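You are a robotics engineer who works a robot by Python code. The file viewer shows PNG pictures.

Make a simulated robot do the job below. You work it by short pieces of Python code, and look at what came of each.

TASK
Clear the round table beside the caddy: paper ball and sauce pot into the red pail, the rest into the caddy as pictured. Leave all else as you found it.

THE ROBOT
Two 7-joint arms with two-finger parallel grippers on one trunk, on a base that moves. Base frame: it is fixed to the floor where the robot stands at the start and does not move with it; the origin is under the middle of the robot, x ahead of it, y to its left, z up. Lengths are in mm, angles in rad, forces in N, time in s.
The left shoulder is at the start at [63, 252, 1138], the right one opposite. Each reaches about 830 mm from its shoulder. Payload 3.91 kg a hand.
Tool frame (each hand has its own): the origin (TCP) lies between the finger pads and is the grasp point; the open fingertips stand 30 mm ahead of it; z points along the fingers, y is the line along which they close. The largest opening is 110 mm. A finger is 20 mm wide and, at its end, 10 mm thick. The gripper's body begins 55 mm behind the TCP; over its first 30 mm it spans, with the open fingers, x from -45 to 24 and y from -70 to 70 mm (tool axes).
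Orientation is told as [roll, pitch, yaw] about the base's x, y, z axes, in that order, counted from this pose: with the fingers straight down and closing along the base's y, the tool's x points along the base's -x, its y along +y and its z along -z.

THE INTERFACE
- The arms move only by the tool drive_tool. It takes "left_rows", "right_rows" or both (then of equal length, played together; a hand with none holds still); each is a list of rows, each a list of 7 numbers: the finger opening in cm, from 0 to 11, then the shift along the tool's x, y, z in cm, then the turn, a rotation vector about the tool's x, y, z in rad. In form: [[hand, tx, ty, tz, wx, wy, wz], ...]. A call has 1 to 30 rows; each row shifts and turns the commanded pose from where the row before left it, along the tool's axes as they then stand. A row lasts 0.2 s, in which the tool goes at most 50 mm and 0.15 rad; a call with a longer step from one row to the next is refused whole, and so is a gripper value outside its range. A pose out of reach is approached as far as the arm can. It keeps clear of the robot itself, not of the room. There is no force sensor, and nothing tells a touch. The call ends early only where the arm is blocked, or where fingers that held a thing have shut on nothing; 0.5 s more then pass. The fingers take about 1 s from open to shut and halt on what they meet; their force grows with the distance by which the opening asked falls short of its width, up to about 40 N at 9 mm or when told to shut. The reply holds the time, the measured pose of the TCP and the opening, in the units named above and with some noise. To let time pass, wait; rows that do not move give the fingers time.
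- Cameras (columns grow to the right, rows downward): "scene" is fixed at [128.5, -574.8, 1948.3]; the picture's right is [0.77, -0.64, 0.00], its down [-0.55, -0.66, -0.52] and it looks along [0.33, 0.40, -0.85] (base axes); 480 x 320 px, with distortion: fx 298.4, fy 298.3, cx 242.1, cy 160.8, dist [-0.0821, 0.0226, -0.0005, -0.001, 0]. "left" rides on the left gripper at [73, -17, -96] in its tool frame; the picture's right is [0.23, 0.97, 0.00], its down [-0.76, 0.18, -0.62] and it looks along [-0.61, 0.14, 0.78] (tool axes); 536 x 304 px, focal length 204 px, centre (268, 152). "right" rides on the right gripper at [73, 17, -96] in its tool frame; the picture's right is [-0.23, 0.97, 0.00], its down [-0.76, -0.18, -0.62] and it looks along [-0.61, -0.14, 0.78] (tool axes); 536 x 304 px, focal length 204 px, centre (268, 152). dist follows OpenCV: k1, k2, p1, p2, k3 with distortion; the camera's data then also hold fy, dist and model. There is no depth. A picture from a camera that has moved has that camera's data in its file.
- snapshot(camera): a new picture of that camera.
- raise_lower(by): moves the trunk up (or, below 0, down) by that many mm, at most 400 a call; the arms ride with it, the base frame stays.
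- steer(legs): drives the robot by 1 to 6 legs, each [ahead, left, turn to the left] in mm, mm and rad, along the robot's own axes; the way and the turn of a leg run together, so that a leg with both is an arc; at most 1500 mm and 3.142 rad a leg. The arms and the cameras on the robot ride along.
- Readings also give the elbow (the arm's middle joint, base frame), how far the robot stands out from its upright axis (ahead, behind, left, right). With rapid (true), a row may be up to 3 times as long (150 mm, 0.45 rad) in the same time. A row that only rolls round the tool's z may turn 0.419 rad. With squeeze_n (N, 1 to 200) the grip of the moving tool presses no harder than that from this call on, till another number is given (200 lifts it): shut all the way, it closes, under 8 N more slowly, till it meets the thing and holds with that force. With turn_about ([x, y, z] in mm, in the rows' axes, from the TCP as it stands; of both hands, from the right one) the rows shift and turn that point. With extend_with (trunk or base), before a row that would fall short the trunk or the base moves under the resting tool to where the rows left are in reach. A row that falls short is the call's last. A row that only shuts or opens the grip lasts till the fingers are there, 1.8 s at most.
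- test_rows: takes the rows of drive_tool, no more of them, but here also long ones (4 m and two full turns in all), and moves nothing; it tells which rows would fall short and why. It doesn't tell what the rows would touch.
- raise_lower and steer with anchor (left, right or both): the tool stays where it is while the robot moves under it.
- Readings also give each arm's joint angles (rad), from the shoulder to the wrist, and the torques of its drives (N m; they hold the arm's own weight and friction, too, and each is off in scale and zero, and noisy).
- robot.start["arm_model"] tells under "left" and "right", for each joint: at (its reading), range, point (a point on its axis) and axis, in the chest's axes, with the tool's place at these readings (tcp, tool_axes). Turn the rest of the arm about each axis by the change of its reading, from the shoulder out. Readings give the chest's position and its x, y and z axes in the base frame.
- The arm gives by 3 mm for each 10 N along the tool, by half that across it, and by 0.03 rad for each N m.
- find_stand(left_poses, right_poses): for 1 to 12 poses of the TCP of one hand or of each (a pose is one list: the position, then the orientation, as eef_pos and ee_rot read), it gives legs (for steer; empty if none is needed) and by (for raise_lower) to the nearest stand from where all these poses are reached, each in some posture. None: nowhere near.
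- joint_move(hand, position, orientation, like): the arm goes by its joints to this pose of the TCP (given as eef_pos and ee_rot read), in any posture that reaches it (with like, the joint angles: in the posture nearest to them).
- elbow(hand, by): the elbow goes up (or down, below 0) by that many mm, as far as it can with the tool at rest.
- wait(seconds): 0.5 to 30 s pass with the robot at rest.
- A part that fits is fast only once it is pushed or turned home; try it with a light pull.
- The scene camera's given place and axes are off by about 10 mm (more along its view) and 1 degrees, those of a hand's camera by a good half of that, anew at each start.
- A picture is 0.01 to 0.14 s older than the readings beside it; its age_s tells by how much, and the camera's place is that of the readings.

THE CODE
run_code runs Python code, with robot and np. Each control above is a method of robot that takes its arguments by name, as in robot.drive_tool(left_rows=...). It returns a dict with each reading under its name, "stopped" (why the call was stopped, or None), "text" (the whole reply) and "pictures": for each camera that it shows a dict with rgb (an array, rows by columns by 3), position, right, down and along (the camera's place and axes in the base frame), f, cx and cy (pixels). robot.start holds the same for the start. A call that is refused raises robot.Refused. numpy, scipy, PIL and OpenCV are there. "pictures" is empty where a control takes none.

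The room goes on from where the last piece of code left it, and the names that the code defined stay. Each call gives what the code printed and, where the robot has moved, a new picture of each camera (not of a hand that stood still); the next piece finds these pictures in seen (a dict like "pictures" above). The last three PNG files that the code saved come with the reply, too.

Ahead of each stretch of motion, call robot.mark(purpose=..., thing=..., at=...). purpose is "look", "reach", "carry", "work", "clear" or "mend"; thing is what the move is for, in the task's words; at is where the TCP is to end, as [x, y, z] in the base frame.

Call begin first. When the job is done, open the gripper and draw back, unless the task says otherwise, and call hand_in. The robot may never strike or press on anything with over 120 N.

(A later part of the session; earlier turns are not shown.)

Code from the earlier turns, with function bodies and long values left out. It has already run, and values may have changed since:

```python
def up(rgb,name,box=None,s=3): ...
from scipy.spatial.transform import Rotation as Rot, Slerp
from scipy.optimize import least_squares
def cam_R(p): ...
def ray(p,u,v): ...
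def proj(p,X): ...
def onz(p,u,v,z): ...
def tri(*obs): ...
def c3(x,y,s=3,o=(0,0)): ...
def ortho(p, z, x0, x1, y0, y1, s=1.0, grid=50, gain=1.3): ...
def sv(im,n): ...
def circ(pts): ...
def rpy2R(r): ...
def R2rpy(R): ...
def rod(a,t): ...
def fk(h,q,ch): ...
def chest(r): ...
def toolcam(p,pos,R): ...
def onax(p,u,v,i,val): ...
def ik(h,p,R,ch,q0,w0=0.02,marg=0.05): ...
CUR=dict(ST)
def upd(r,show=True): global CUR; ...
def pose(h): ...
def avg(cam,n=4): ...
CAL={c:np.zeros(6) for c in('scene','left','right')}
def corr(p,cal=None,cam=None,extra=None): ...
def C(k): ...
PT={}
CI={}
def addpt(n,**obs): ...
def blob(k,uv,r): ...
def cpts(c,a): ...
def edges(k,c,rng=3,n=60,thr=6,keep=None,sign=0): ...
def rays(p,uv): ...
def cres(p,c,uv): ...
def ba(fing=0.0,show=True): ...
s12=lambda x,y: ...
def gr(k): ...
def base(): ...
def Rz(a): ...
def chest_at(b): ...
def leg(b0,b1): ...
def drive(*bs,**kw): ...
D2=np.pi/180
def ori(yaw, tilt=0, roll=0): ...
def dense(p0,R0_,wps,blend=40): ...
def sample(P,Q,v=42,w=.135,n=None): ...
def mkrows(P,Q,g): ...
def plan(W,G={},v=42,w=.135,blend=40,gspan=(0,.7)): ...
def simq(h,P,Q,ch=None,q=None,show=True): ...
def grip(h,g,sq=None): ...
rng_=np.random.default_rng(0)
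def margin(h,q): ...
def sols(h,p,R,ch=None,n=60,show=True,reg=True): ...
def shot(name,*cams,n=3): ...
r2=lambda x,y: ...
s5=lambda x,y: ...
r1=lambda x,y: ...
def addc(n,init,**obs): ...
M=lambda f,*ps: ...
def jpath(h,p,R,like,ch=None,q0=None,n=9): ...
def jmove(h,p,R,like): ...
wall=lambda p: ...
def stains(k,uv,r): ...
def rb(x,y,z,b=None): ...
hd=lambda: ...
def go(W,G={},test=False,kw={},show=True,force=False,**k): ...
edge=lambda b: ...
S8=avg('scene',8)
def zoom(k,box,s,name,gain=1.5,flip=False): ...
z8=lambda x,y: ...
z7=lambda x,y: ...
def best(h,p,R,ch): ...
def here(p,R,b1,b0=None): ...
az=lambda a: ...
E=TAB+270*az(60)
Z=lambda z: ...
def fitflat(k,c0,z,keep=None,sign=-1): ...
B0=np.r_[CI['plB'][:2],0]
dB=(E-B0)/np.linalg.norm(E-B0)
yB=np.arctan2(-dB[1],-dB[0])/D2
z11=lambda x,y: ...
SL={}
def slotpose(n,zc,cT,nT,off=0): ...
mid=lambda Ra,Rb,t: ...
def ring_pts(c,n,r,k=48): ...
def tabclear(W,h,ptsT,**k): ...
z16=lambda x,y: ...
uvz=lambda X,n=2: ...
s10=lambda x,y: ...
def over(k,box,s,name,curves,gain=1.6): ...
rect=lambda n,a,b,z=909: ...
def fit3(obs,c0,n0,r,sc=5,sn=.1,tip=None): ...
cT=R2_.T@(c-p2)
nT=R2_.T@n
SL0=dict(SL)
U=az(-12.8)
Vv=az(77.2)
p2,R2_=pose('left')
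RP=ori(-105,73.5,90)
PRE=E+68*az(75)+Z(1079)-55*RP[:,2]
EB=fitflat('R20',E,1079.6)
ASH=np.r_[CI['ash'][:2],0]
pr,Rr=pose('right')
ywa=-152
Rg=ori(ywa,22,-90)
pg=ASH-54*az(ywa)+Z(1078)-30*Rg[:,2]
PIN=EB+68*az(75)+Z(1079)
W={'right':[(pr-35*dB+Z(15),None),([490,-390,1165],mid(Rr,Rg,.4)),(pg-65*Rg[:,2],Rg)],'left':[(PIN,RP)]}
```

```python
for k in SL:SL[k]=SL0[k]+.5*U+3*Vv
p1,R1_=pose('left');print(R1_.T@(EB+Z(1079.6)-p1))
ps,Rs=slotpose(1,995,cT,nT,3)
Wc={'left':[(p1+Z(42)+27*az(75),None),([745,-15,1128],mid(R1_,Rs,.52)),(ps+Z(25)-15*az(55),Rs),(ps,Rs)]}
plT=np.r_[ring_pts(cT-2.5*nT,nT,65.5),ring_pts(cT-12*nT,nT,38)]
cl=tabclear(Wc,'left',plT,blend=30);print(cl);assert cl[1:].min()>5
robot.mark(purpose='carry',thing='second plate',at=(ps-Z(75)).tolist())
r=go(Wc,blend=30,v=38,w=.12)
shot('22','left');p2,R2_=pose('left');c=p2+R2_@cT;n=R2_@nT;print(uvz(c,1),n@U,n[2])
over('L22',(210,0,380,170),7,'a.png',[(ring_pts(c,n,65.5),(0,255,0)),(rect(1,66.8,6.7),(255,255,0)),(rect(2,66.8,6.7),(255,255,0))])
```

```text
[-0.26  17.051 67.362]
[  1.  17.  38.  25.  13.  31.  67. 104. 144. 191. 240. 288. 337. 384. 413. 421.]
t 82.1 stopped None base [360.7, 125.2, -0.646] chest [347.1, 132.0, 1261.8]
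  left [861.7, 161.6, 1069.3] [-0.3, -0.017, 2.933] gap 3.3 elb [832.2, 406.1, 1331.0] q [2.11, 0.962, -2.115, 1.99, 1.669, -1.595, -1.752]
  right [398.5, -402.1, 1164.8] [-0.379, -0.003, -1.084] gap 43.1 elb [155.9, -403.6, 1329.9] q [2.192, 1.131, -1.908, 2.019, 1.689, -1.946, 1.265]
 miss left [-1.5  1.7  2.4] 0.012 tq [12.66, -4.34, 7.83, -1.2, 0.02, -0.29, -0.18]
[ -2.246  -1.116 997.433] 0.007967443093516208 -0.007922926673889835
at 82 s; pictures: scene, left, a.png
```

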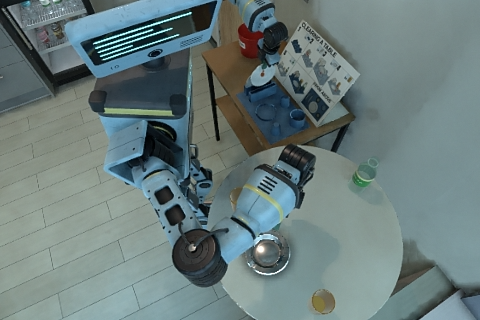

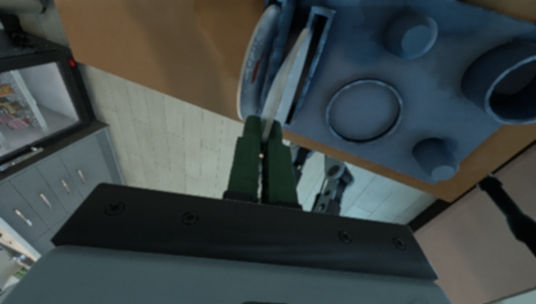

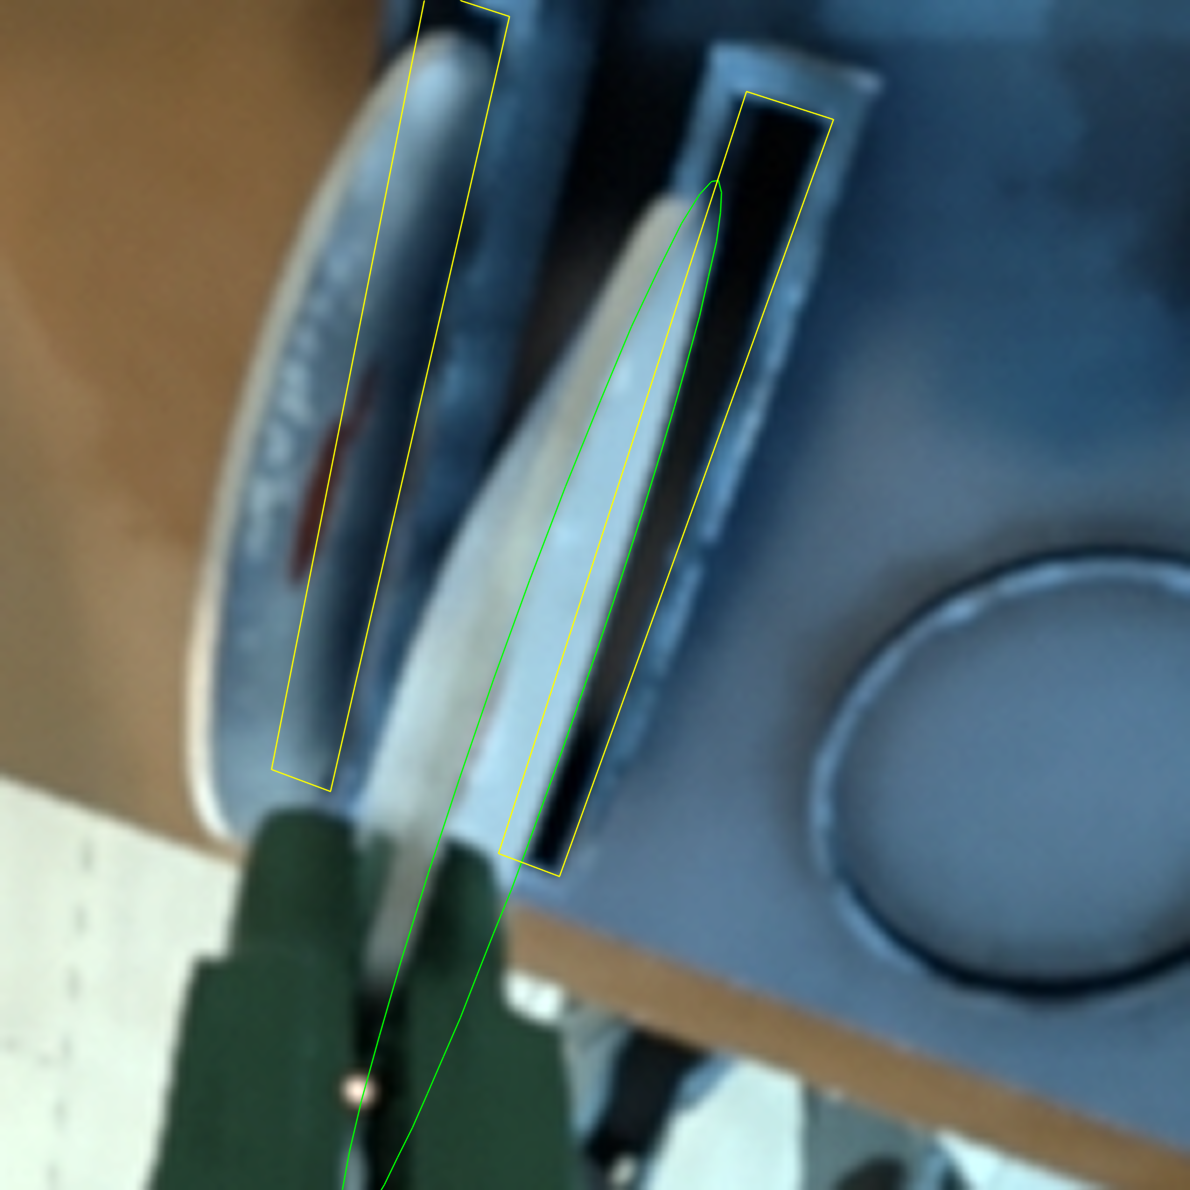

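```python
r=go({'left':[slotpose(1,985,cT,nT,3),slotpose(1,962,cT,nT,2)]},v=16,blend=6)
p2,R2_=pose('left');c=p2+R2_@cT;n=R2_@nT;print(uvz(c,1),n@U,n[2])
assert abs(uvz(c,1)[2]-962)<3 and abs(uvz(c,1)[1]+4)<2.5
r=go({'left':[slotpose(1,948,cT,nT,.3),slotpose(1,920,cT,nT,0)]},v=11,blend=5)
shot('23','left');p2,R2_=pose('left');c=p2+R2_@cT;n=R2_@nT;print(uvz(c,1),n@U,n[2])
over('L23',(150,0,400,190),6,'a.png',[(ring_pts(c,n,65.5),(0,255,0)),(rect(1,66.8,6.7),(255,255,0)),(rect(2,66.8,6.7),(255,255,0))])
```

```text
t 83.3 stopped None base [360.7, 125.2, -0.646] chest [347.3, 132.0, 1261.8]
  left [862.4, 157.9, 1033.3] [-0.295, -0.011, 2.921] gap 3.3 elb [837.4, 395.1, 1312.7] q [2.03, 0.946, -2.131, 1.977, 1.599, -1.525, -1.737]
  right [398.7, -402.1, 1164.5] [-0.379, -0.003, -1.084] gap 43.1 elb [155.9, -403.6, 1329.9] q [2.19, 1.129, -1.908, 2.019, 1.689, -1.946, 1.265]
 miss left [-0.6 -1.  -0.6] 0.005 tq [13.35, -3.63, 8.24, -0.83, 0.02, -0.3, -0.19]
[ -0.287  -4.923 961.423] -0.003929350468197045 -0.002964329280180582
t 84.8 stopped None base [360.7, 125.2, -0.646] chest [346.9, 132.3, 1262.3]
  left [862.5, 157.2, 990.7] [-0.295, -0.011, 2.921] gap 3.3 elb [839.6, 387.5, 1298.8] q [1.946, 0.916, -2.169, 1.944, 1.536, -1.44, -1.717]
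  right [398.8, -402.2, 1164.2] [-0.379, -0.003, -1.084] gap 43.1 elb [155.9, -403.6, 1329.9] q [2.187, 1.127, -1.911, 2.018, 1.688, -1.944, 1.264]
 miss left [-0.1  0.2 -1.2] 0.005 tq [13.61, -2.12, 7.95, 0.69, -0.01, -0.32, -0.12]
[ -0.034  -5.583 918.823] -0.003929350468197045 -0.002964329280180582
at 85 s; pictures: scene, left, a.png
```

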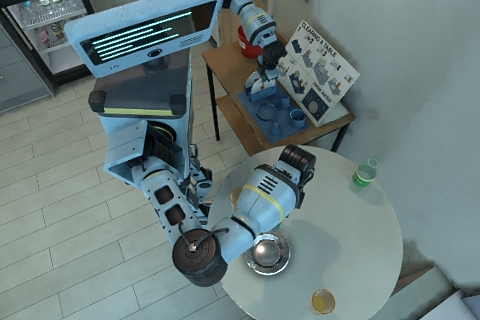

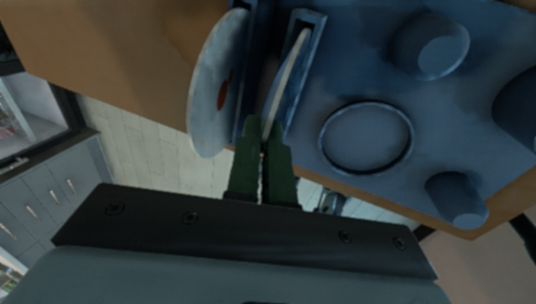

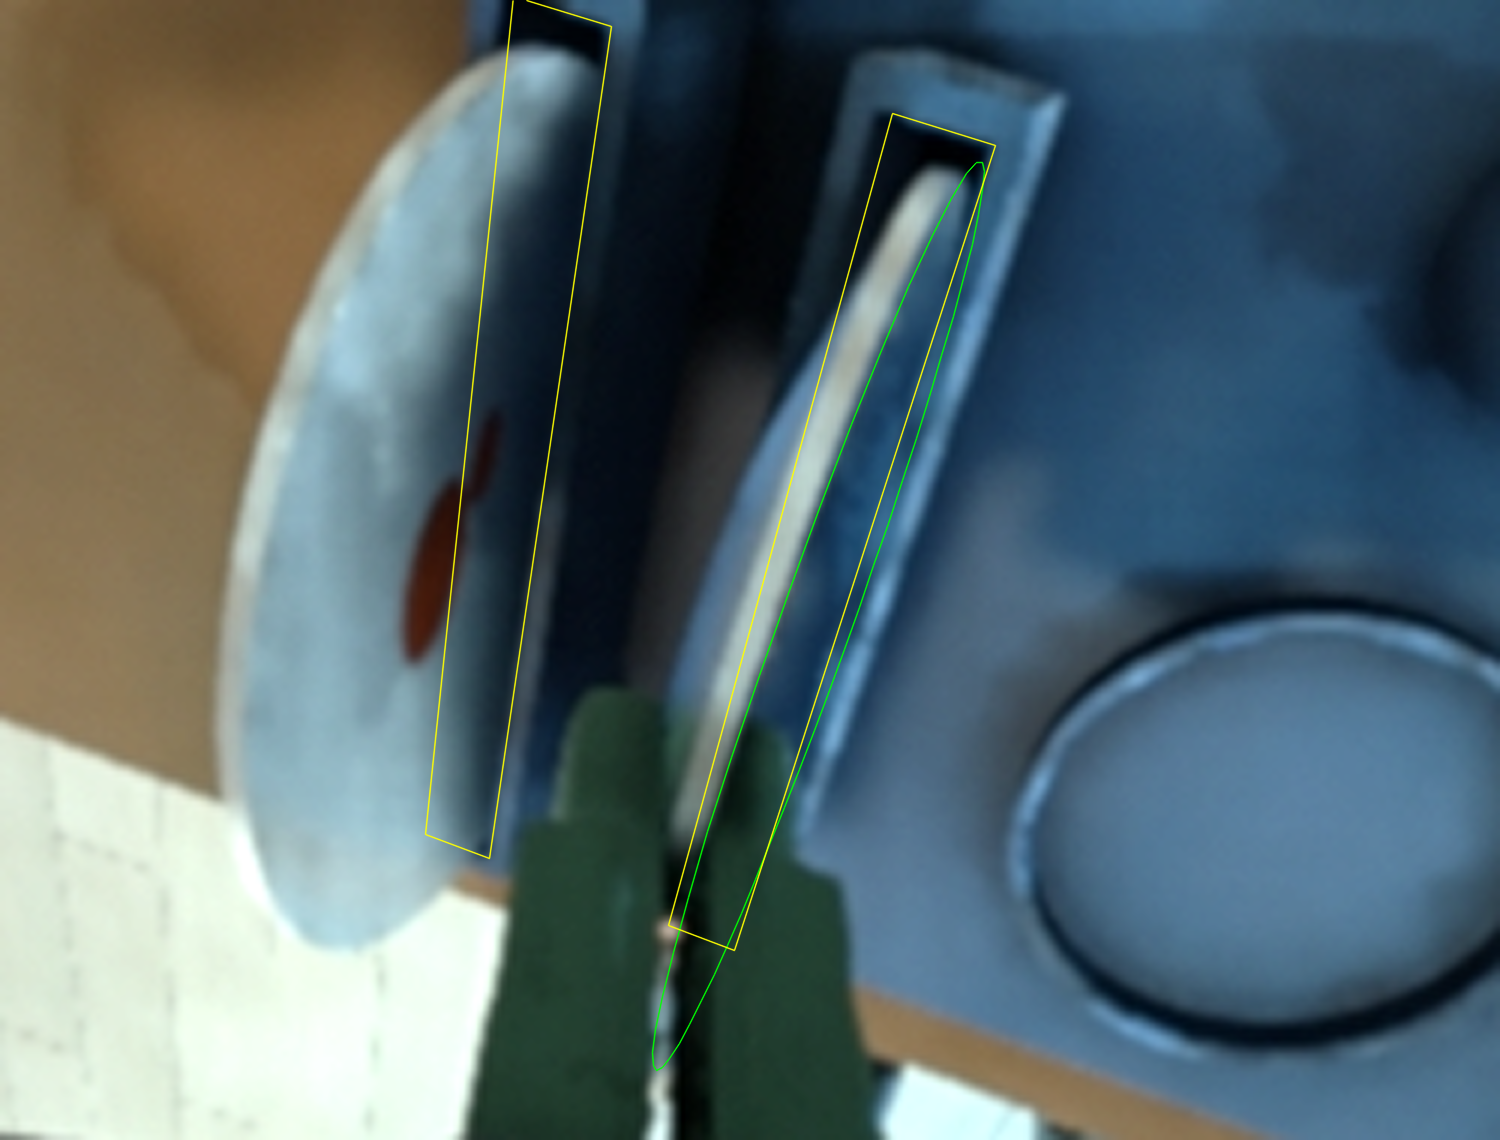

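```python
a21=lambda x,y:c3(x,y,5.5,(90,0));a6=lambda x,y:c3(x,y,7,(170,0));a7=lambda x,y:c3(x,y,8,(140,0))
AO={'in':{'R21':M(a21,(522,420),(530,500),(565,590),(640,680),(720,730),(870,738),(925,700),(660,287),(580,310),(540,355)),'L6':M(a6,(283,560),(330,430),(480,285),(650,232),(820,275),(960,390),(1040,570),(1000,760),(340,780)),'R7':M(a7,(275,5),(350,125),(460,215),(650,280),(750,270),(850,228),(950,120),(1010,10))},
'fl':{'R21':M(a21,(600,380),(600,470),(640,555),(700,620),(750,660),(880,672),(925,650),(640,330)),'L6':M(a6,(380,560),(420,410),(530,315),(650,293),(780,320),(880,410),(930,560),(880,720),(420,700)),'R7':M(a7,(410,5),(480,90),(580,165),(690,188),(800,165),(885,100),(940,10))},
'ot':{'R21':M(a21,(620,190),(740,212),(520,220),(460,290),(1000,480),(1030,600),(1000,740)),'L6':M(a6,(400,143),(560,85),(700,78),(900,150),(1027,247),(1075,310),(1110,750),(245,810),(290,870)),'R7':M(a7,(660,404),(893,355),(1040,235),(1125,90),(205,110),(330,270))},
'lip':{'R21':M(a21,(560,175),(650,163),(760,190),(860,250),(1005,440),(1050,580),(1030,710)),'L6':M(a6,(125,520),(180,310),(380,100),(640,25),(900,95),(1100,290),(1180,520))}}
def f(x):
    cen={'R21':x[0:2],'L6':x[2:4],'R7':x[4:6]};o=[(x[0:2]-x[2:4])/3,(x[0:2]-x[4:6])/3]
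    for i,n in enumerate(AO):
        for k,uv in AO[n].items():o.append(cres(C(k),np.r_[cen[k],x[6+2*i:8+2*i]],np.array(uv)))
    return np.concatenate(o)
s=least_squares(f,[321,-443]*3+[1089,48,1071,39,1089,64,1085,67]);print(s.x,np.std(s.fun))
for p in[(490,465),(915,330)]:
    d=onz(C('R21'),*a21(*p),1088)[:2]-s.x[:2];print('notch',np.arctan2(d[1],d[0])/D2)
print(PT['peg1'],PT['peg2'],CI['ring'])
z23=lambda x,y:c3(x,y,6,(150,0))
addc('ring',None,L23=M(z23,(1020,850),(1100,700),(1320,622),(1470,660),(1060,965),(1200,1045),(1400,1030)),L16=M(z16,(1175,610),(1240,500),(1390,440),(1500,480),(1545,570),(1480,690),(1350,735),(1220,700)))
ba(.5,False);print(CI['ring'],CI['tab'],CAL)
```

```text
[ 322.346 -443.98   320.626 -443.828  321.246 -443.829 1086.766   48.234 1071.262   39.315 1089.341   63.071 1088.384   66.741] 0.7890092269057084
notch -175.98198592493355
notch 61.868692425874606
[761.577 -38.15  908.231] [911.065  54.241 906.768] [807.861  71.696 865.014  49.285]
[808.232  72.746 864.94   49.077] [ 464.205 -459.517 1068.024  299.986] {'scene': array([-4.13 , -6.874,  5.835,  0.007,  0.001, -0.006]), 'left': array([ 3.56 , -2.452, -7.5  ,  0.005, -0.006, -0.004]), 'right': array([ -1.992,   2.826, -10.924,  -0.012,   0.002,   0.   ])}
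at 85 s; pictures: none, as the robot has not moved
```

```python
import time
def quick(h,q,ch,wps):
    p0,R0_=fk(h,q,ch)[:2];mm=9;tr=0;s6=9;ez=9e9
    for p,R in wps:
        rv=Rot.from_matrix(R0_.T@R).as_rotvec();n=int(max(np.linalg.norm(rv)/.2,np.linalg.norm(p-p0)/70))+1
        for t in np.arange(1,n+1)/n:
            q2,e=ik(h,p0+(p-p0)*t,R0_@Rot.from_rotvec(rv*t).as_matrix(),ch,q,marg=0)
            if e>3e-3:return None
            tr+=np.abs(q2-q).max();q=q2;mm=min(mm,margin(h,q),abs(q[5])-.15,1.6-q[1])
        p0,R0_=p,R
    return q,mm,tr
B3=np.array([360,122,-.84]);ch3=chest_at(B3);h3=B3[2]/D2
TL=np.r_[352.5,-283.6,0];TR=np.r_[CI['tRr'][:2],0];print(TR)
t0=time.time();out=[]
qR0=best('right',TL+Z(1150),ori(-60),ch3)[1];print(qR0)
for i in range(260):
    H=rb(rng_.uniform(360,480),rng_.uniform(-60,80),rng_.uniform(1180,1330),B3);el=rng_.uniform(-10,45);a=90+rng_.uniform(-45,10)
    tR=rng_.choice([0,20,35]);rR=0 if tR else rng_.choice([0,90,-90]);rL=rng_.choice([0,90,-90]);yp=rng_.uniform(-80,-10)
    RR=ori(h3+a,90+el-tR,rR);RL=ori(h3+a+180,90-el,rL);ax=-RL[:,2]
    q,e=ik('right',TL+Z(1150),ori(yp,tR),ch3,qR0)
    if e>3e-3:continue
    x=quick('right',q,ch3,[(TL+Z(1215),ori(yp,tR)),(H-40*ax,RR)])
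    if x is None:continue
    ypg=h3+a-180-rL+30
    ql=best('left',PT['peg2']+Z(120),ori(ypg),ch3)[1]
    if ql is None:continue
    y=quick('left',ql,ch3,[(H+110*ax,RL),(H+40*ax,RL)])
    if y is None:continue
    out.append((round(min(x[1],y[1]),2),round(x[2]+y[2],1),(Rz(-B3[2])@(H-np.r_[B3[:2],0])).round(),round(el),round(a),int(tR),int(rR),int(rL),round(yp),x[0].round(1),y[0].round(1)))
for o in sorted(out,key=lambda o:-o[0]+.02*o[1])[:12]:print(*o)
print(len(out),time.time()-t0)
```

```text
[ 327.853 -635.404    0.   ]
[ 1.736  1.145 -1.317  2.34   1.789 -1.766  1.419]
0.12 2.9 [ 461.   34. 1251.] 9 97 0 90 90 -57 [ 1.1  0.5 -0.8  1.6  2.5 -0.9  0.4] [ 1.6  0.9 -1.4  1.9  2.7 -0.6 -2.7]
0.13 3.4 [ 416.   55. 1185.] 13 100 0 90 0 -77 [ 0.9  0.4 -0.8  1.7  2.5 -0.9  0.2] [ 1.6  1.1 -1.5  2.1  2.5 -0.4 -1. ]
0.12 3.0 [ 420.  -35. 1253.] 10 92 0 90 90 -67 [ 1.   0.7 -0.8  1.9  2.6 -0.7  0.4] [ 1.7  0.8 -1.5  1.9  2.5 -0.5 -2.5]
0.13 3.6 [ 457.  -26. 1219.] 36 82 0 90 0 -76 [ 0.6  0.4 -0.6  1.7  2.7 -0.8 -0.1] [ 1.8  0.6 -1.4  1.6  2.2 -1.1 -0.8]
0.12 3.1 [ 468.  -31. 1235.] 25 80 0 90 -90 -49 [ 0.8  0.6 -0.7  1.8  2.7 -0.6  0. ] [ 1.7  0.6 -1.4  1.5  2.5 -1.   0.6]
0.12 3.4 [ 445.    5. 1326.] 29 81 0 90 0 -71 [ 0.9  0.4 -0.6  1.9  2.4 -0.5  0.4] [ 1.9  0.6 -1.3  1.5  2.4 -1.2 -0.8]
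0.12 3.8 [ 479.   55. 1184.] 38 77 0 90 90 -66 [ 0.6  0.1 -0.5  1.5  2.5 -0.8 -0.2] [ 1.7  0.7 -1.4  1.5  2.3 -1.3 -2.6]
0.12 3.9 [ 455.   -9. 1311.] 9 80 0 0 0 -51 [ 1.1  0.7 -0.8  1.9  2.1 -0.5 -0.7] [ 1.7  0.7 -1.3  1.6  2.7 -1.  -1.1]
0.11 3.5 [ 458.    5. 1291.] 16 100 0 0 -90 -33 [ 1.1  0.4 -0.6  1.6  2.5 -1.  -1.1] [ 1.8  0.8 -1.4  1.9  2.3 -0.6  1. ]
0.12 4.1 [ 439.  -13. 1280.] 9 94 0 0 -90 -67 [ 1.   0.6 -0.7  1.8  2.4 -0.9 -1. ] [ 1.7  0.8 -1.4  1.9  2.5 -0.5  0.7]
0.09 2.8 [ 436.  -27. 1203.] 19 82 0 90 -90 -16 [ 0.8  0.7 -0.8  1.9  2.8 -0.6 -0. ] [ 1.6  0.7 -1.4  1.7  2.5 -0.8  0.5]
0.1 4.2 [ 405.   42. 1181.] 11 91 0 0 -90 -32 [ 0.8  0.5 -0.8  1.9  2.3 -0.7 -1.2] [ 1.5  1.  -1.5  2.   2.7 -0.6  0.3]
47 5.307284355163574
at 85 s; pictures: none, as the robot has not moved
```

```python
robot.mark(purpose='clear',thing='second plate',at=rb(450,270,1200).tolist())
grip('left',22)
ASH=np.r_[321.8,-443.9,0];Rg=ori(ywa,24,-90);pg=ASH-51.8*az(ywa)+Z(1076.5)-30*Rg[:,2]
W={'left':[(p2-80*R2_[:,2],None),(rb(450,270,1200),ori(hd()-90,40))],'right':[(pg-25*Rg[:,2],Rg),(pg-2*Rg[:,2],Rg)]}
robot.mark(purpose='reach',thing='ashtray',at=pg.tolist())
r=go(W,{'left':75,'right':29},blend=25,gspan=(.25,.65))
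shot('24','right');zoom('R24',(90,0,370,200),5.5,'a.png',1.1)
```

```text
grip left 22.2 [862.3, 158.1, 991.7] None
t 88.7 stopped None base [360.7, 125.2, -0.646] chest [345.7, 131.7, 1260.3]
  left [881.8, 69.4, 1199.6] [-0.003, -0.702, -2.217] gap 75.0 elb [818.4, 441.5, 1319.9] q [2.1, 1.093, -1.848, 1.667, 2.367, -1.274, -1.086]
  right [381.8, -412.0, 1107.7] [-0.418, -0.002, -1.077] gap 28.0 elb [138.8, -403.6, 1312.5] q [2.152, 1.176, -2.035, 2.063, 1.569, -1.852, 1.251]
 miss left [-0.8 -0.5 -0.4] 0.005 tq [12.8, -5.58, 9.22, -0.57, 0.63, 0.23, -0.19]
 miss right [2.8 1.5 2. ] 0.006 tq [8.08, -4.07, 5.12, -0.98, -0.13, -0.07, 0.08]
at 89 s; pictures: scene, right, left, a.png
```

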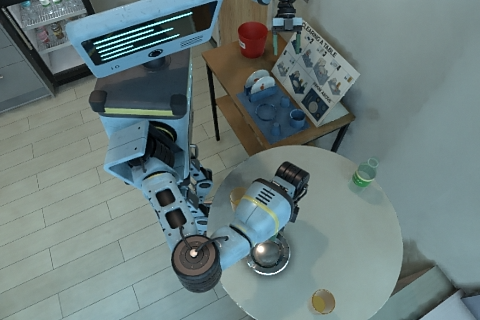

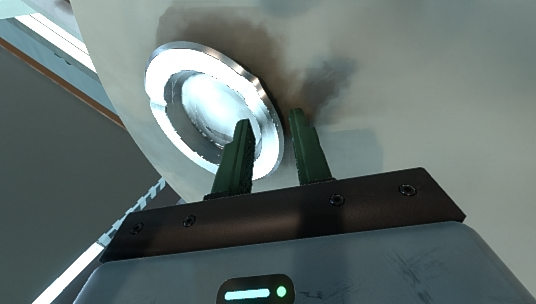

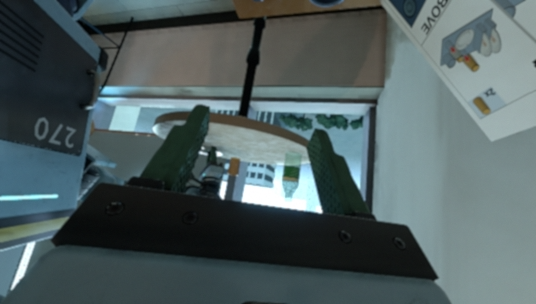

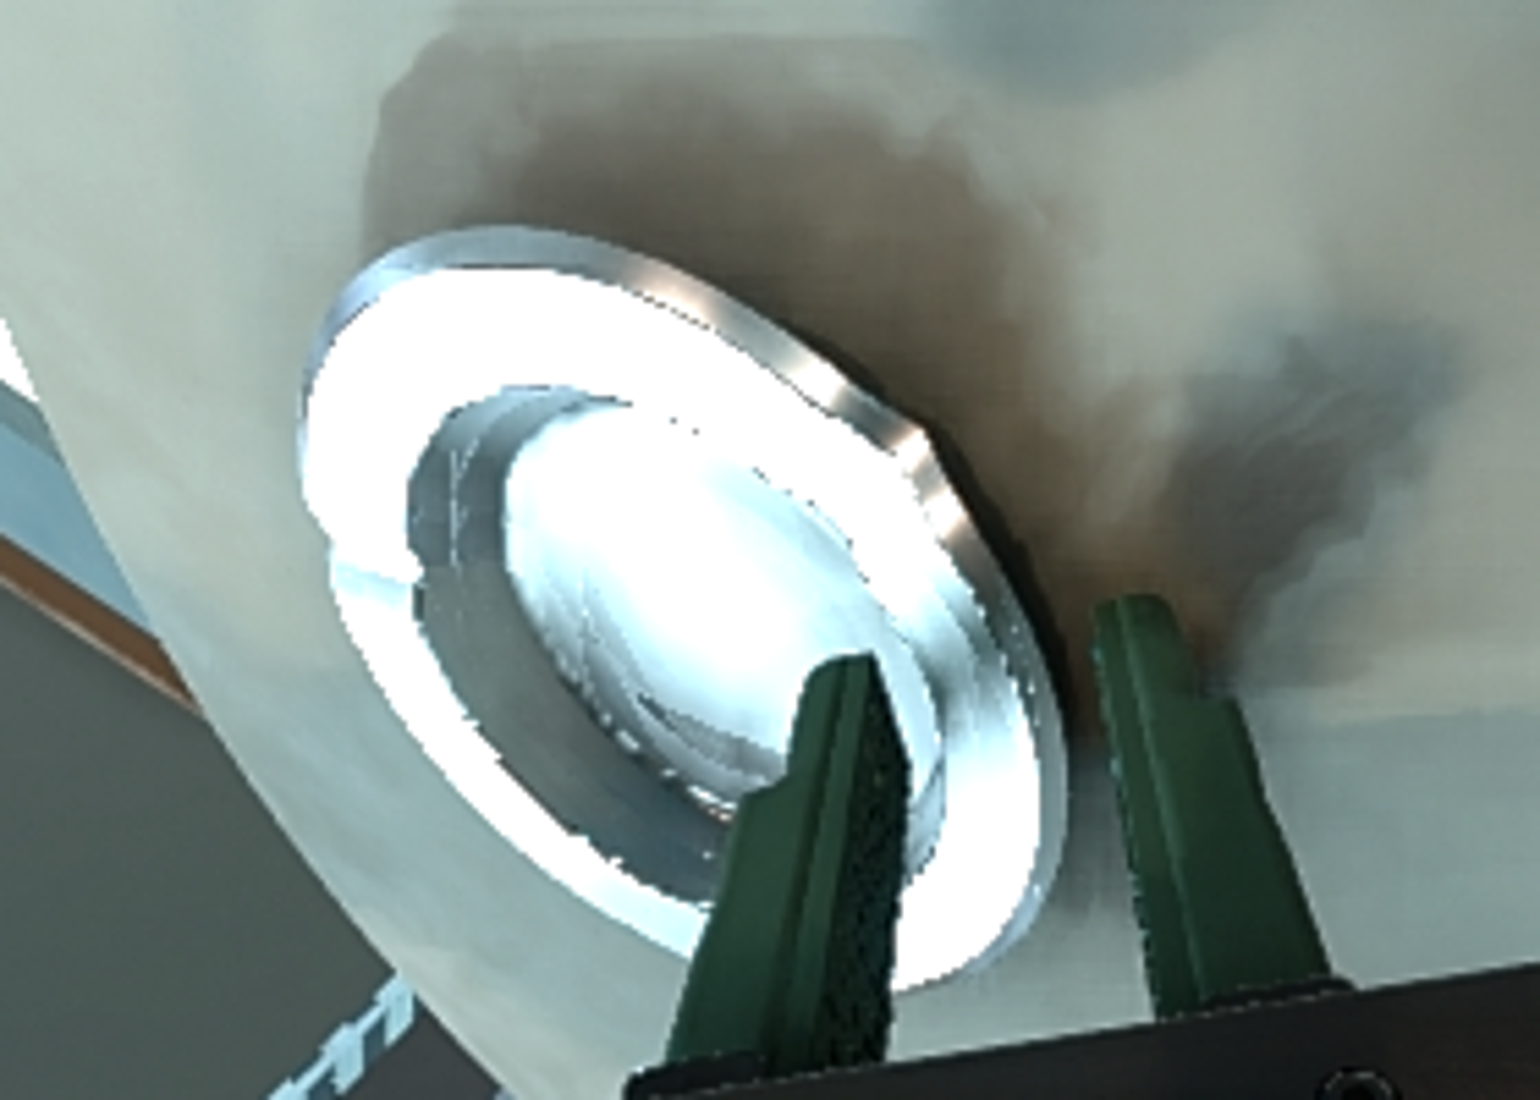

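```python
r=go({'right':[(pg,Rg)]},{'right':24},v=6)
grip('right',0,28)
shot('25','right');pr,Rr=pose('right');print(pr-pg)
robot.mark(purpose='carry',thing='ashtray',at=[745,87,890])
r=go({'right':[(pr+Z(30),None)]},v=14)
shot('26','right');zoom('R25',(90,0,370,200),5,'a.png',1.1);zoom('R26',(90,0,370,200),5,'b.png',1.1)
```

```text
t 89.7 stopped None base [360.8, 125.2, -0.646] chest [348.1, 134.9, 1260.8]
  left [883.1, 69.8, 1198.6] [0.0, -0.702, -2.219] gap 75.0 elb [818.4, 441.5, 1319.9] q [2.098, 1.093, -1.848, 1.667, 2.367, -1.274, -1.089]
  right [380.2, -412.9, 1105.1] [-0.41, 0.001, -1.083] gap 25.1 elb [142.4, -403.9, 1310.4] q [2.15, 1.187, -2.032, 2.058, 1.571, -1.847, 1.244]
 miss right [1.9 1.  1.2] 0.009 tq [5.56, -2.42, 2.74, -1.29, -0.52, -0.56, 0.1]
grip right 18.2 [379.2, -414.2, 1105.1] None
[ 0.89  -0.347  1.194]
t 92.2 stopped None base [360.7, 125.2, -0.646] chest [346.8, 132.6, 1262.0]
  left [882.3, 68.8, 1198.7] [-0.001, -0.699, -2.221] gap 75.0 elb [818.7, 444.2, 1318.2] q [2.1, 1.093, -1.848, 1.667, 2.367, -1.274, -1.089]
  right [377.2, -415.7, 1132.7] [-0.434, 0.004, -1.082] gap 15.0 elb [141.0, -402.7, 1323.9] q [2.222, 1.175, -2.044, 2.049, 1.611, -1.906, 1.23]
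 miss right [-2.  -1.5 -2.4] 0.016 tq [8.26, -6.47, 6.42, -1.43, 0.12, 0.05, 0.13]
at 92 s; pictures: scene, right, a.png, b.png
```

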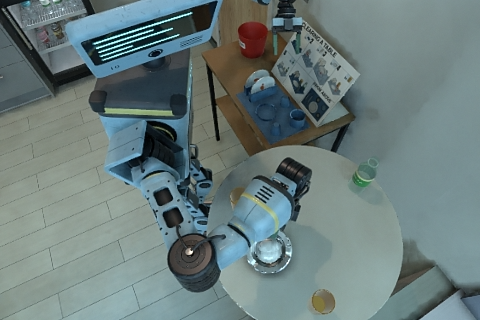

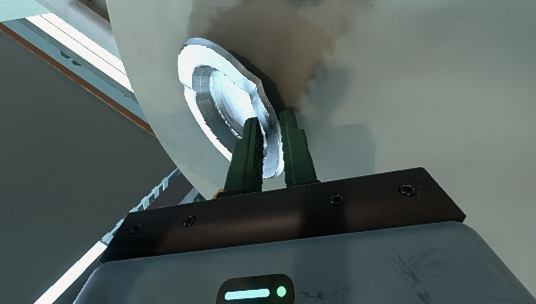

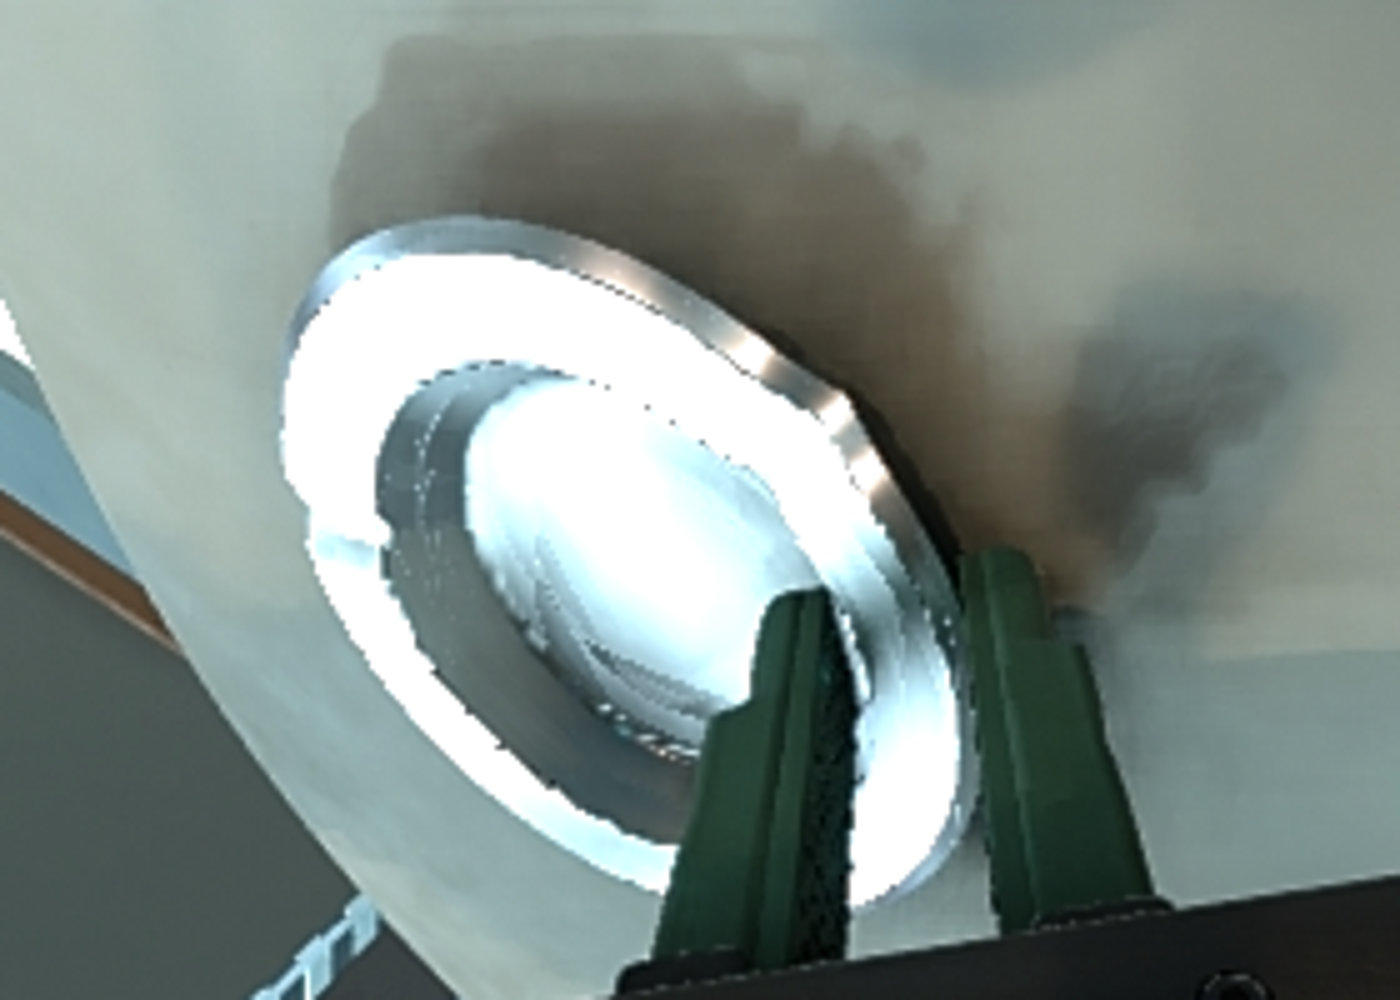

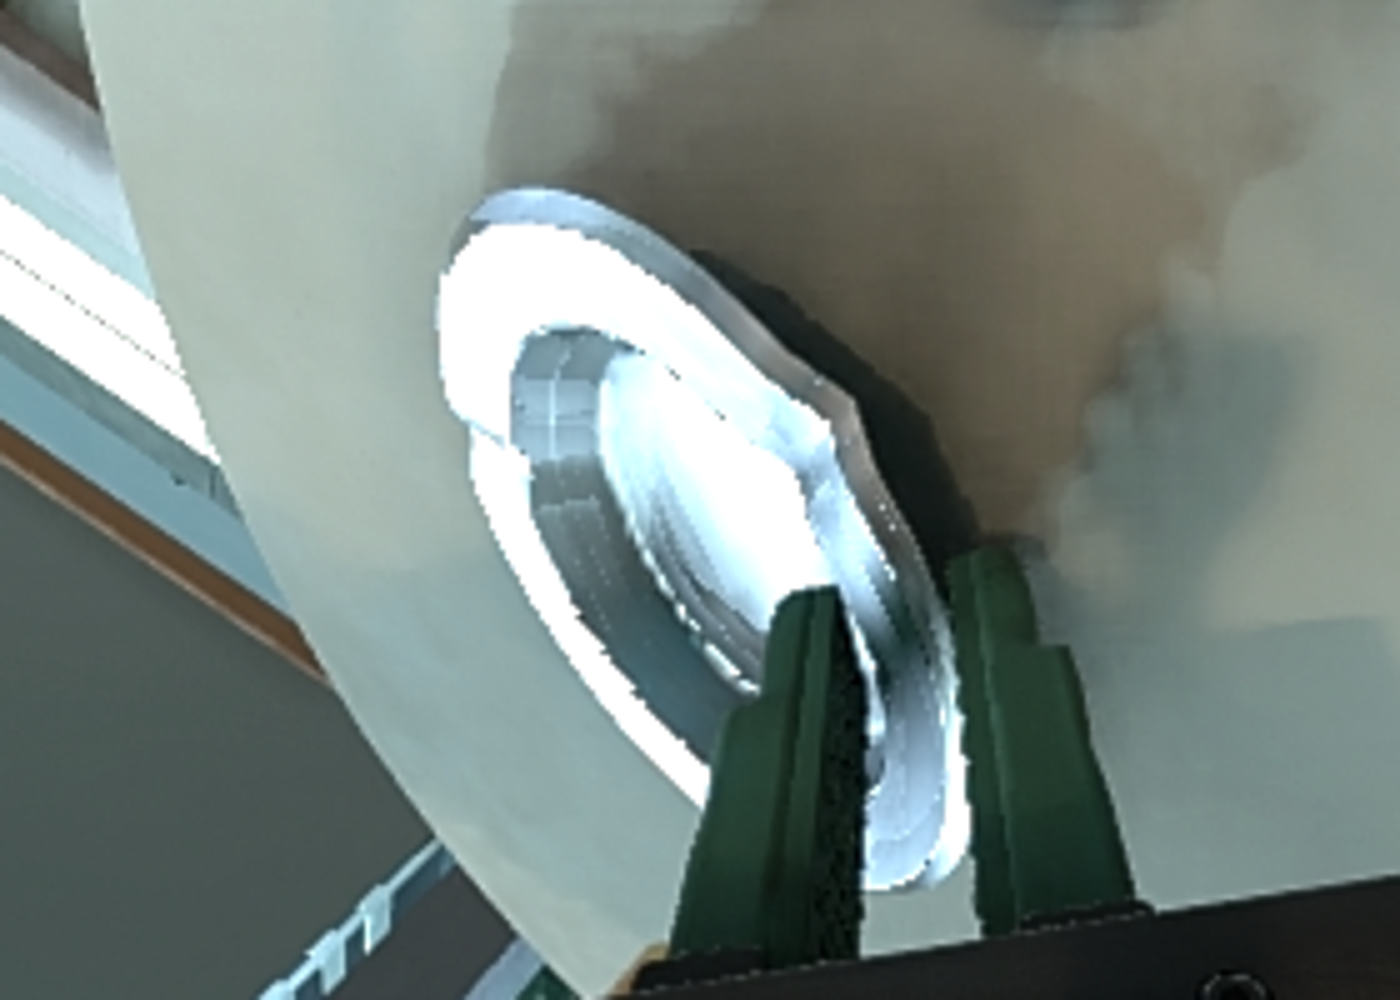

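```python
a26=lambda x,y:c3(x,y,5,(90,0))
def fitash(k,obs,c0,n0):
    a=np.cross(n0,[1,0,0]);a/=np.linalg.norm(a);b=np.cross(n0,a);prof={'in':(0,48.3),'ot':(0,63),'lip':(-2,66.7),'fl':(-17,39.3)}
    def un(x):n=n0+x[3]*a+x[4]*b;return c0+x[:3],n/np.linalg.norm(n)
    def f(x):
        c,n=un(x);o=[x[:3]/30,x[3:]/.5]
        for nm,uv in obs.items():
            q=proj(C(k),ring_pts(c+prof[nm][0]*n,n,prof[nm][1],720));uv=np.array(uv);i=np.linalg.norm(q[None]-uv[:,None],axis=2).argmin(1);t=q[(i+1)%720]-q[i-1];t/=np.linalg.norm(t,axis=1)[:,None]
            d=uv-q[i];o.append(d[:,0]*t[:,1]-d[:,1]*t[:,0])
        return np.concatenate(o)
    s=least_squares(f,np.zeros(5),x_scale=[1,1,1,.01,.01]);print('rms',s.fun[5:].std().round(2));return un(s.x)
def rep(c,n,p,R):
    cT_,nT_=R.T@(c-p),R.T@n;e=np.cross(nT_,[1,0,0]);e/=np.linalg.norm(e);e*=np.sign(-cT_@e+20*e[2])
    print('world',c,n,'tool c',cT_,'n',nT_,'rel tilt',round(np.arccos(-nT_[2])/D2,1),'lip',cT_+66.7*e-2*nT_,'inner',cT_+48.3*e,'bottom edge',cT_+41*e-20*nT_);return cT_,nT_
c,n=fitash('R25',{'in':M(a26,(377,470),(410,390),(490,362),(570,372),(410,640),(500,745),(600,820),(670,845)),'ot':M(a26,(330,297),(440,255),(560,265),(660,310),(283,440),(340,635),(450,775),(600,872)),'lip':M(a26,(370,235),(470,214),(600,245),(720,312),(920,520)),'fl':M(a26,(467,470),(500,400),(500,610),(590,695))},ASH+Z(1088),Z(1.));rep(c,n,pr,Rr)
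p3,R3_=pose('right')
c,n=fitash('R26',{'in':M(a26,(511,390),(525,337),(570,326),(620,340),(545,560),(580,618),(640,700),(705,765)),'ot':M(a26,(437,310),(470,237),(520,222),(600,238),(690,300),(490,530),(540,620),(620,725),(700,805)),'lip':M(a26,(530,186),(600,202),(690,258),(780,345),(890,490)),'fl':M(a26,(598,420),(612,358),(625,515),(680,620),(750,692))},ASH+Z(1100),Z(1.)+.3*az(ywa));rep(c,n,p3,R3_)
print(CUR['time'],robot.snapshot(camera='right').keys())
```

```text
rms 1.21
world [ 319.692 -447.156 1085.623] [0.028 0.025 0.999] tool c [ -0.998 -54.208  45.465] n [ 0.008 -0.374 -0.928] rel tilt 21.9 lip [-1.014  8.407 22.394] inner [-0.998 -9.408 27.415] bottom edge [-1.158 -8.705 48.694]
rms 0.94
world [ 321.345 -446.982 1097.738] [-0.257 -0.144  0.956] tool c [ -1.531 -43.37   58.628] n [-0.003 -0.669 -0.743] rel tilt 42.0 lip [-1.525  7.523 15.469] inner [-1.531 -7.486 26.299] bottom edge [-1.472  0.477 46.044]
92.2 dict_keys(['stopped', 'text', 'taken', 'pictures'])
at 92 s; pictures: none, as the robot has not moved
```

```python
W={'right':[([400,-425,1165],ori(-125,42,-90))]}
go(W,test=True,v=10,w=.06)
r=go(W,v=10,w=.06)
shot('27','right','left');zoom('R27',(120,0,400,200),5,'a.png',1.3);zoom('L27',(170,100,330,200),8,'b.png',1.6)
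```

```text
right sim err 0.0007 q [ 2.27  1.04 -2.09  2.14  1.36 -2.01  0.91] elbow [ 178. -400. 1350.]
11 rows: every row is in reach
t 94.7 stopped None base [360.7, 125.1, -0.646] chest [346.3, 132.6, 1262.3]
  left [882.1, 68.3, 1198.5] [-0.001, -0.699, -2.221] gap 75.0 elb [817.1, 440.4, 1320.9] q [2.096, 1.091, -1.85, 1.665, 2.367, -1.274, -1.091]
  right [399.0, -424.5, 1163.7] [-0.723, -0.012, -0.611] gap 10.5 elb [177.2, -396.1, 1358.5] q [2.32, 1.031, -2.155, 2.15, 1.379, -1.967, 0.92]
 miss right [-1.   0.5 -1.3] 0.016 tq [9.57, -5.44, 6.34, -1.37, -0.45, -0.62, 0.03]
at 95 s; pictures: scene, right, a.png, b.png
```

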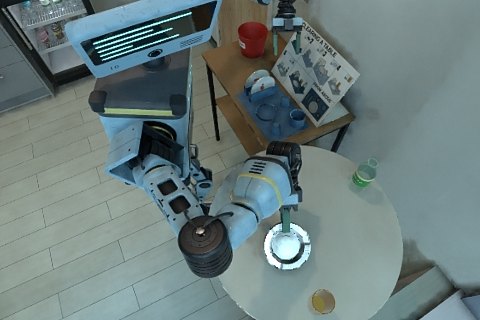

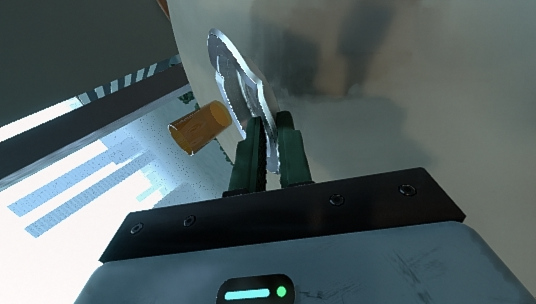

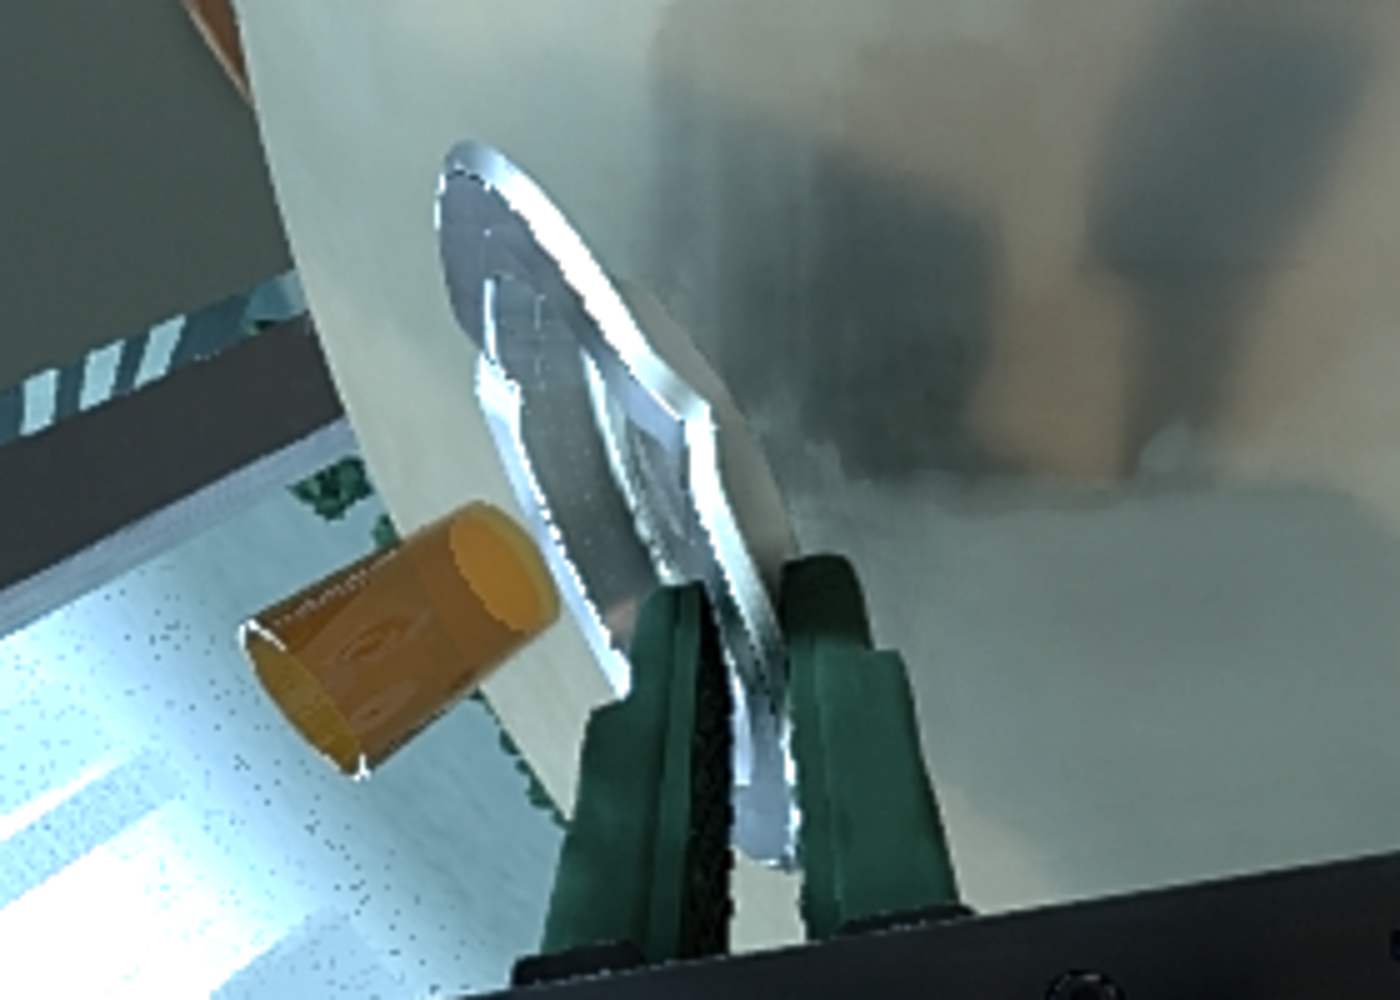

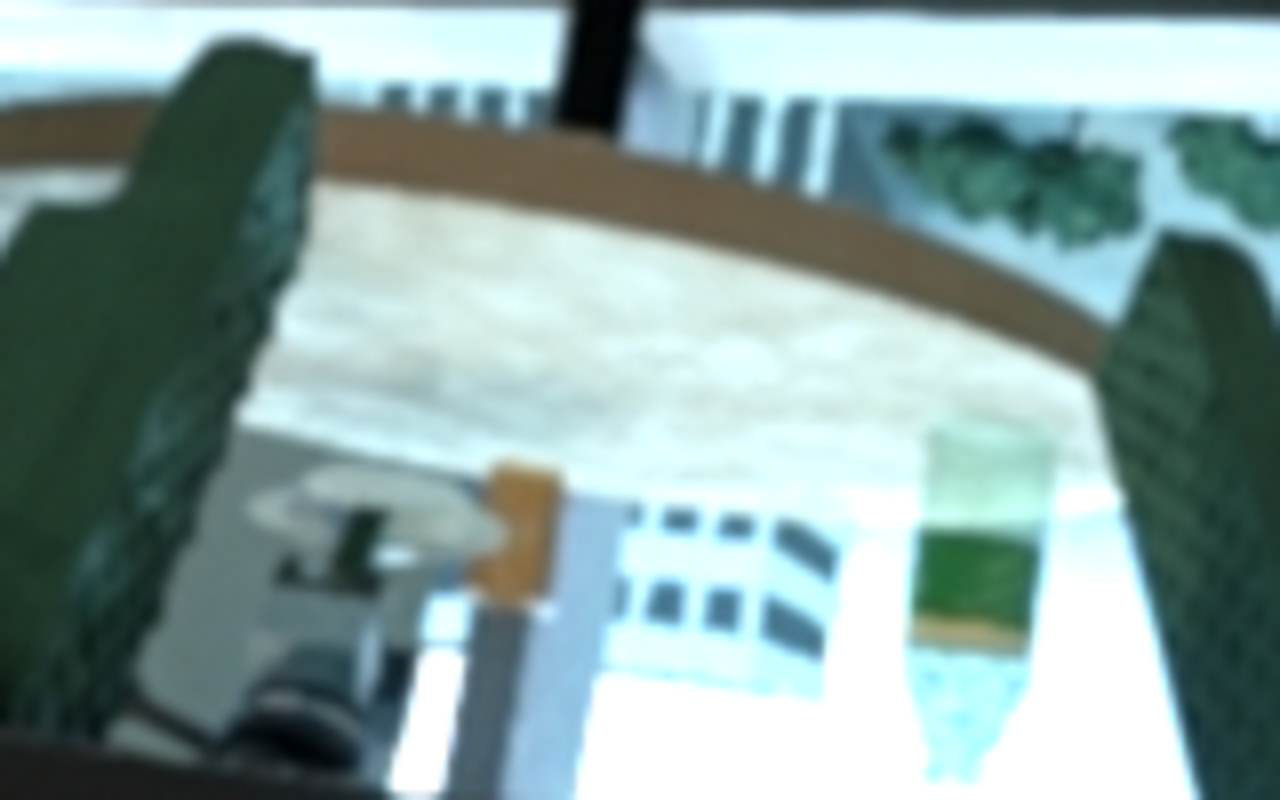

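```python
a27=lambda x,y:c3(x,y,5,(120,0))
p3,R3_=pose('right');n0=R3_@np.array([0,-np.sin(62*D2),-np.cos(62*D2)]);c0=p3+R3_@np.array([-1.5,-28,69])
OA={'in':M(a27,(483,295),(500,272),(540,295),(600,360),(520,450),(560,560),(610,645)),'ot':M(a27,(437,220),(455,170),(500,195),(560,268),(620,352),(450,300),(510,495),(575,620),(620,695),(770,865)),'lip':M(a27,(470,140),(510,160),(570,230),(630,315),(750,570),(785,670)),'fl':M(a27,(583,360),(610,470),(660,570))}
c,n=fitash('R27',OA,c0,n0);aT,anT=rep(c,n,p3,R3_)
over('R27',(180,10,330,190),6,'a.png',[(ring_pts(c,n,48.3),(0,255,0)),(ring_pts(c,n,63),(255,0,0)),(ring_pts(c-2*n,n,66.7),(255,255,0)),(ring_pts(c-20*n,n,41),(0,255,255)),(ring_pts(c-17*n,n,39.3),(255,0,255))],1.2)
RING=np.r_[CI['ring'][:2],0]
B4=np.array([365,130,-.12]);ch=chest_at(B4)
Rp=ori(-10,52,-90);pp=RING+Z(882)-Rp@aT
print(pp,best('right',pp,Rp,ch),best('right',pp+Z(120),Rp,ch),edge(B4))
```

```text
rms 0.95
world [ 361.837 -476.23  1133.659] [-0.197 -0.295  0.935] tool c [  1.123 -27.888  64.657] n [-0.019 -0.884 -0.466] rel tilt 62.2 lip [1.161 4.999 6.593] inner [ 1.123 -5.354 21.935] bottom edge [ 1.504  8.927 37.721]
[741.342  85.681 899.831] (0.3514290234378008, array([ 1.419,  0.064, -2.115,  1.887,  0.316, -1.656,  0.618])) (0.37932477449246854, array([ 1.901, -0.022, -2.136,  2.107,  0.736, -1.587,  0.804])) 344.52341448351757
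at 95 s; pictures: a.png
```

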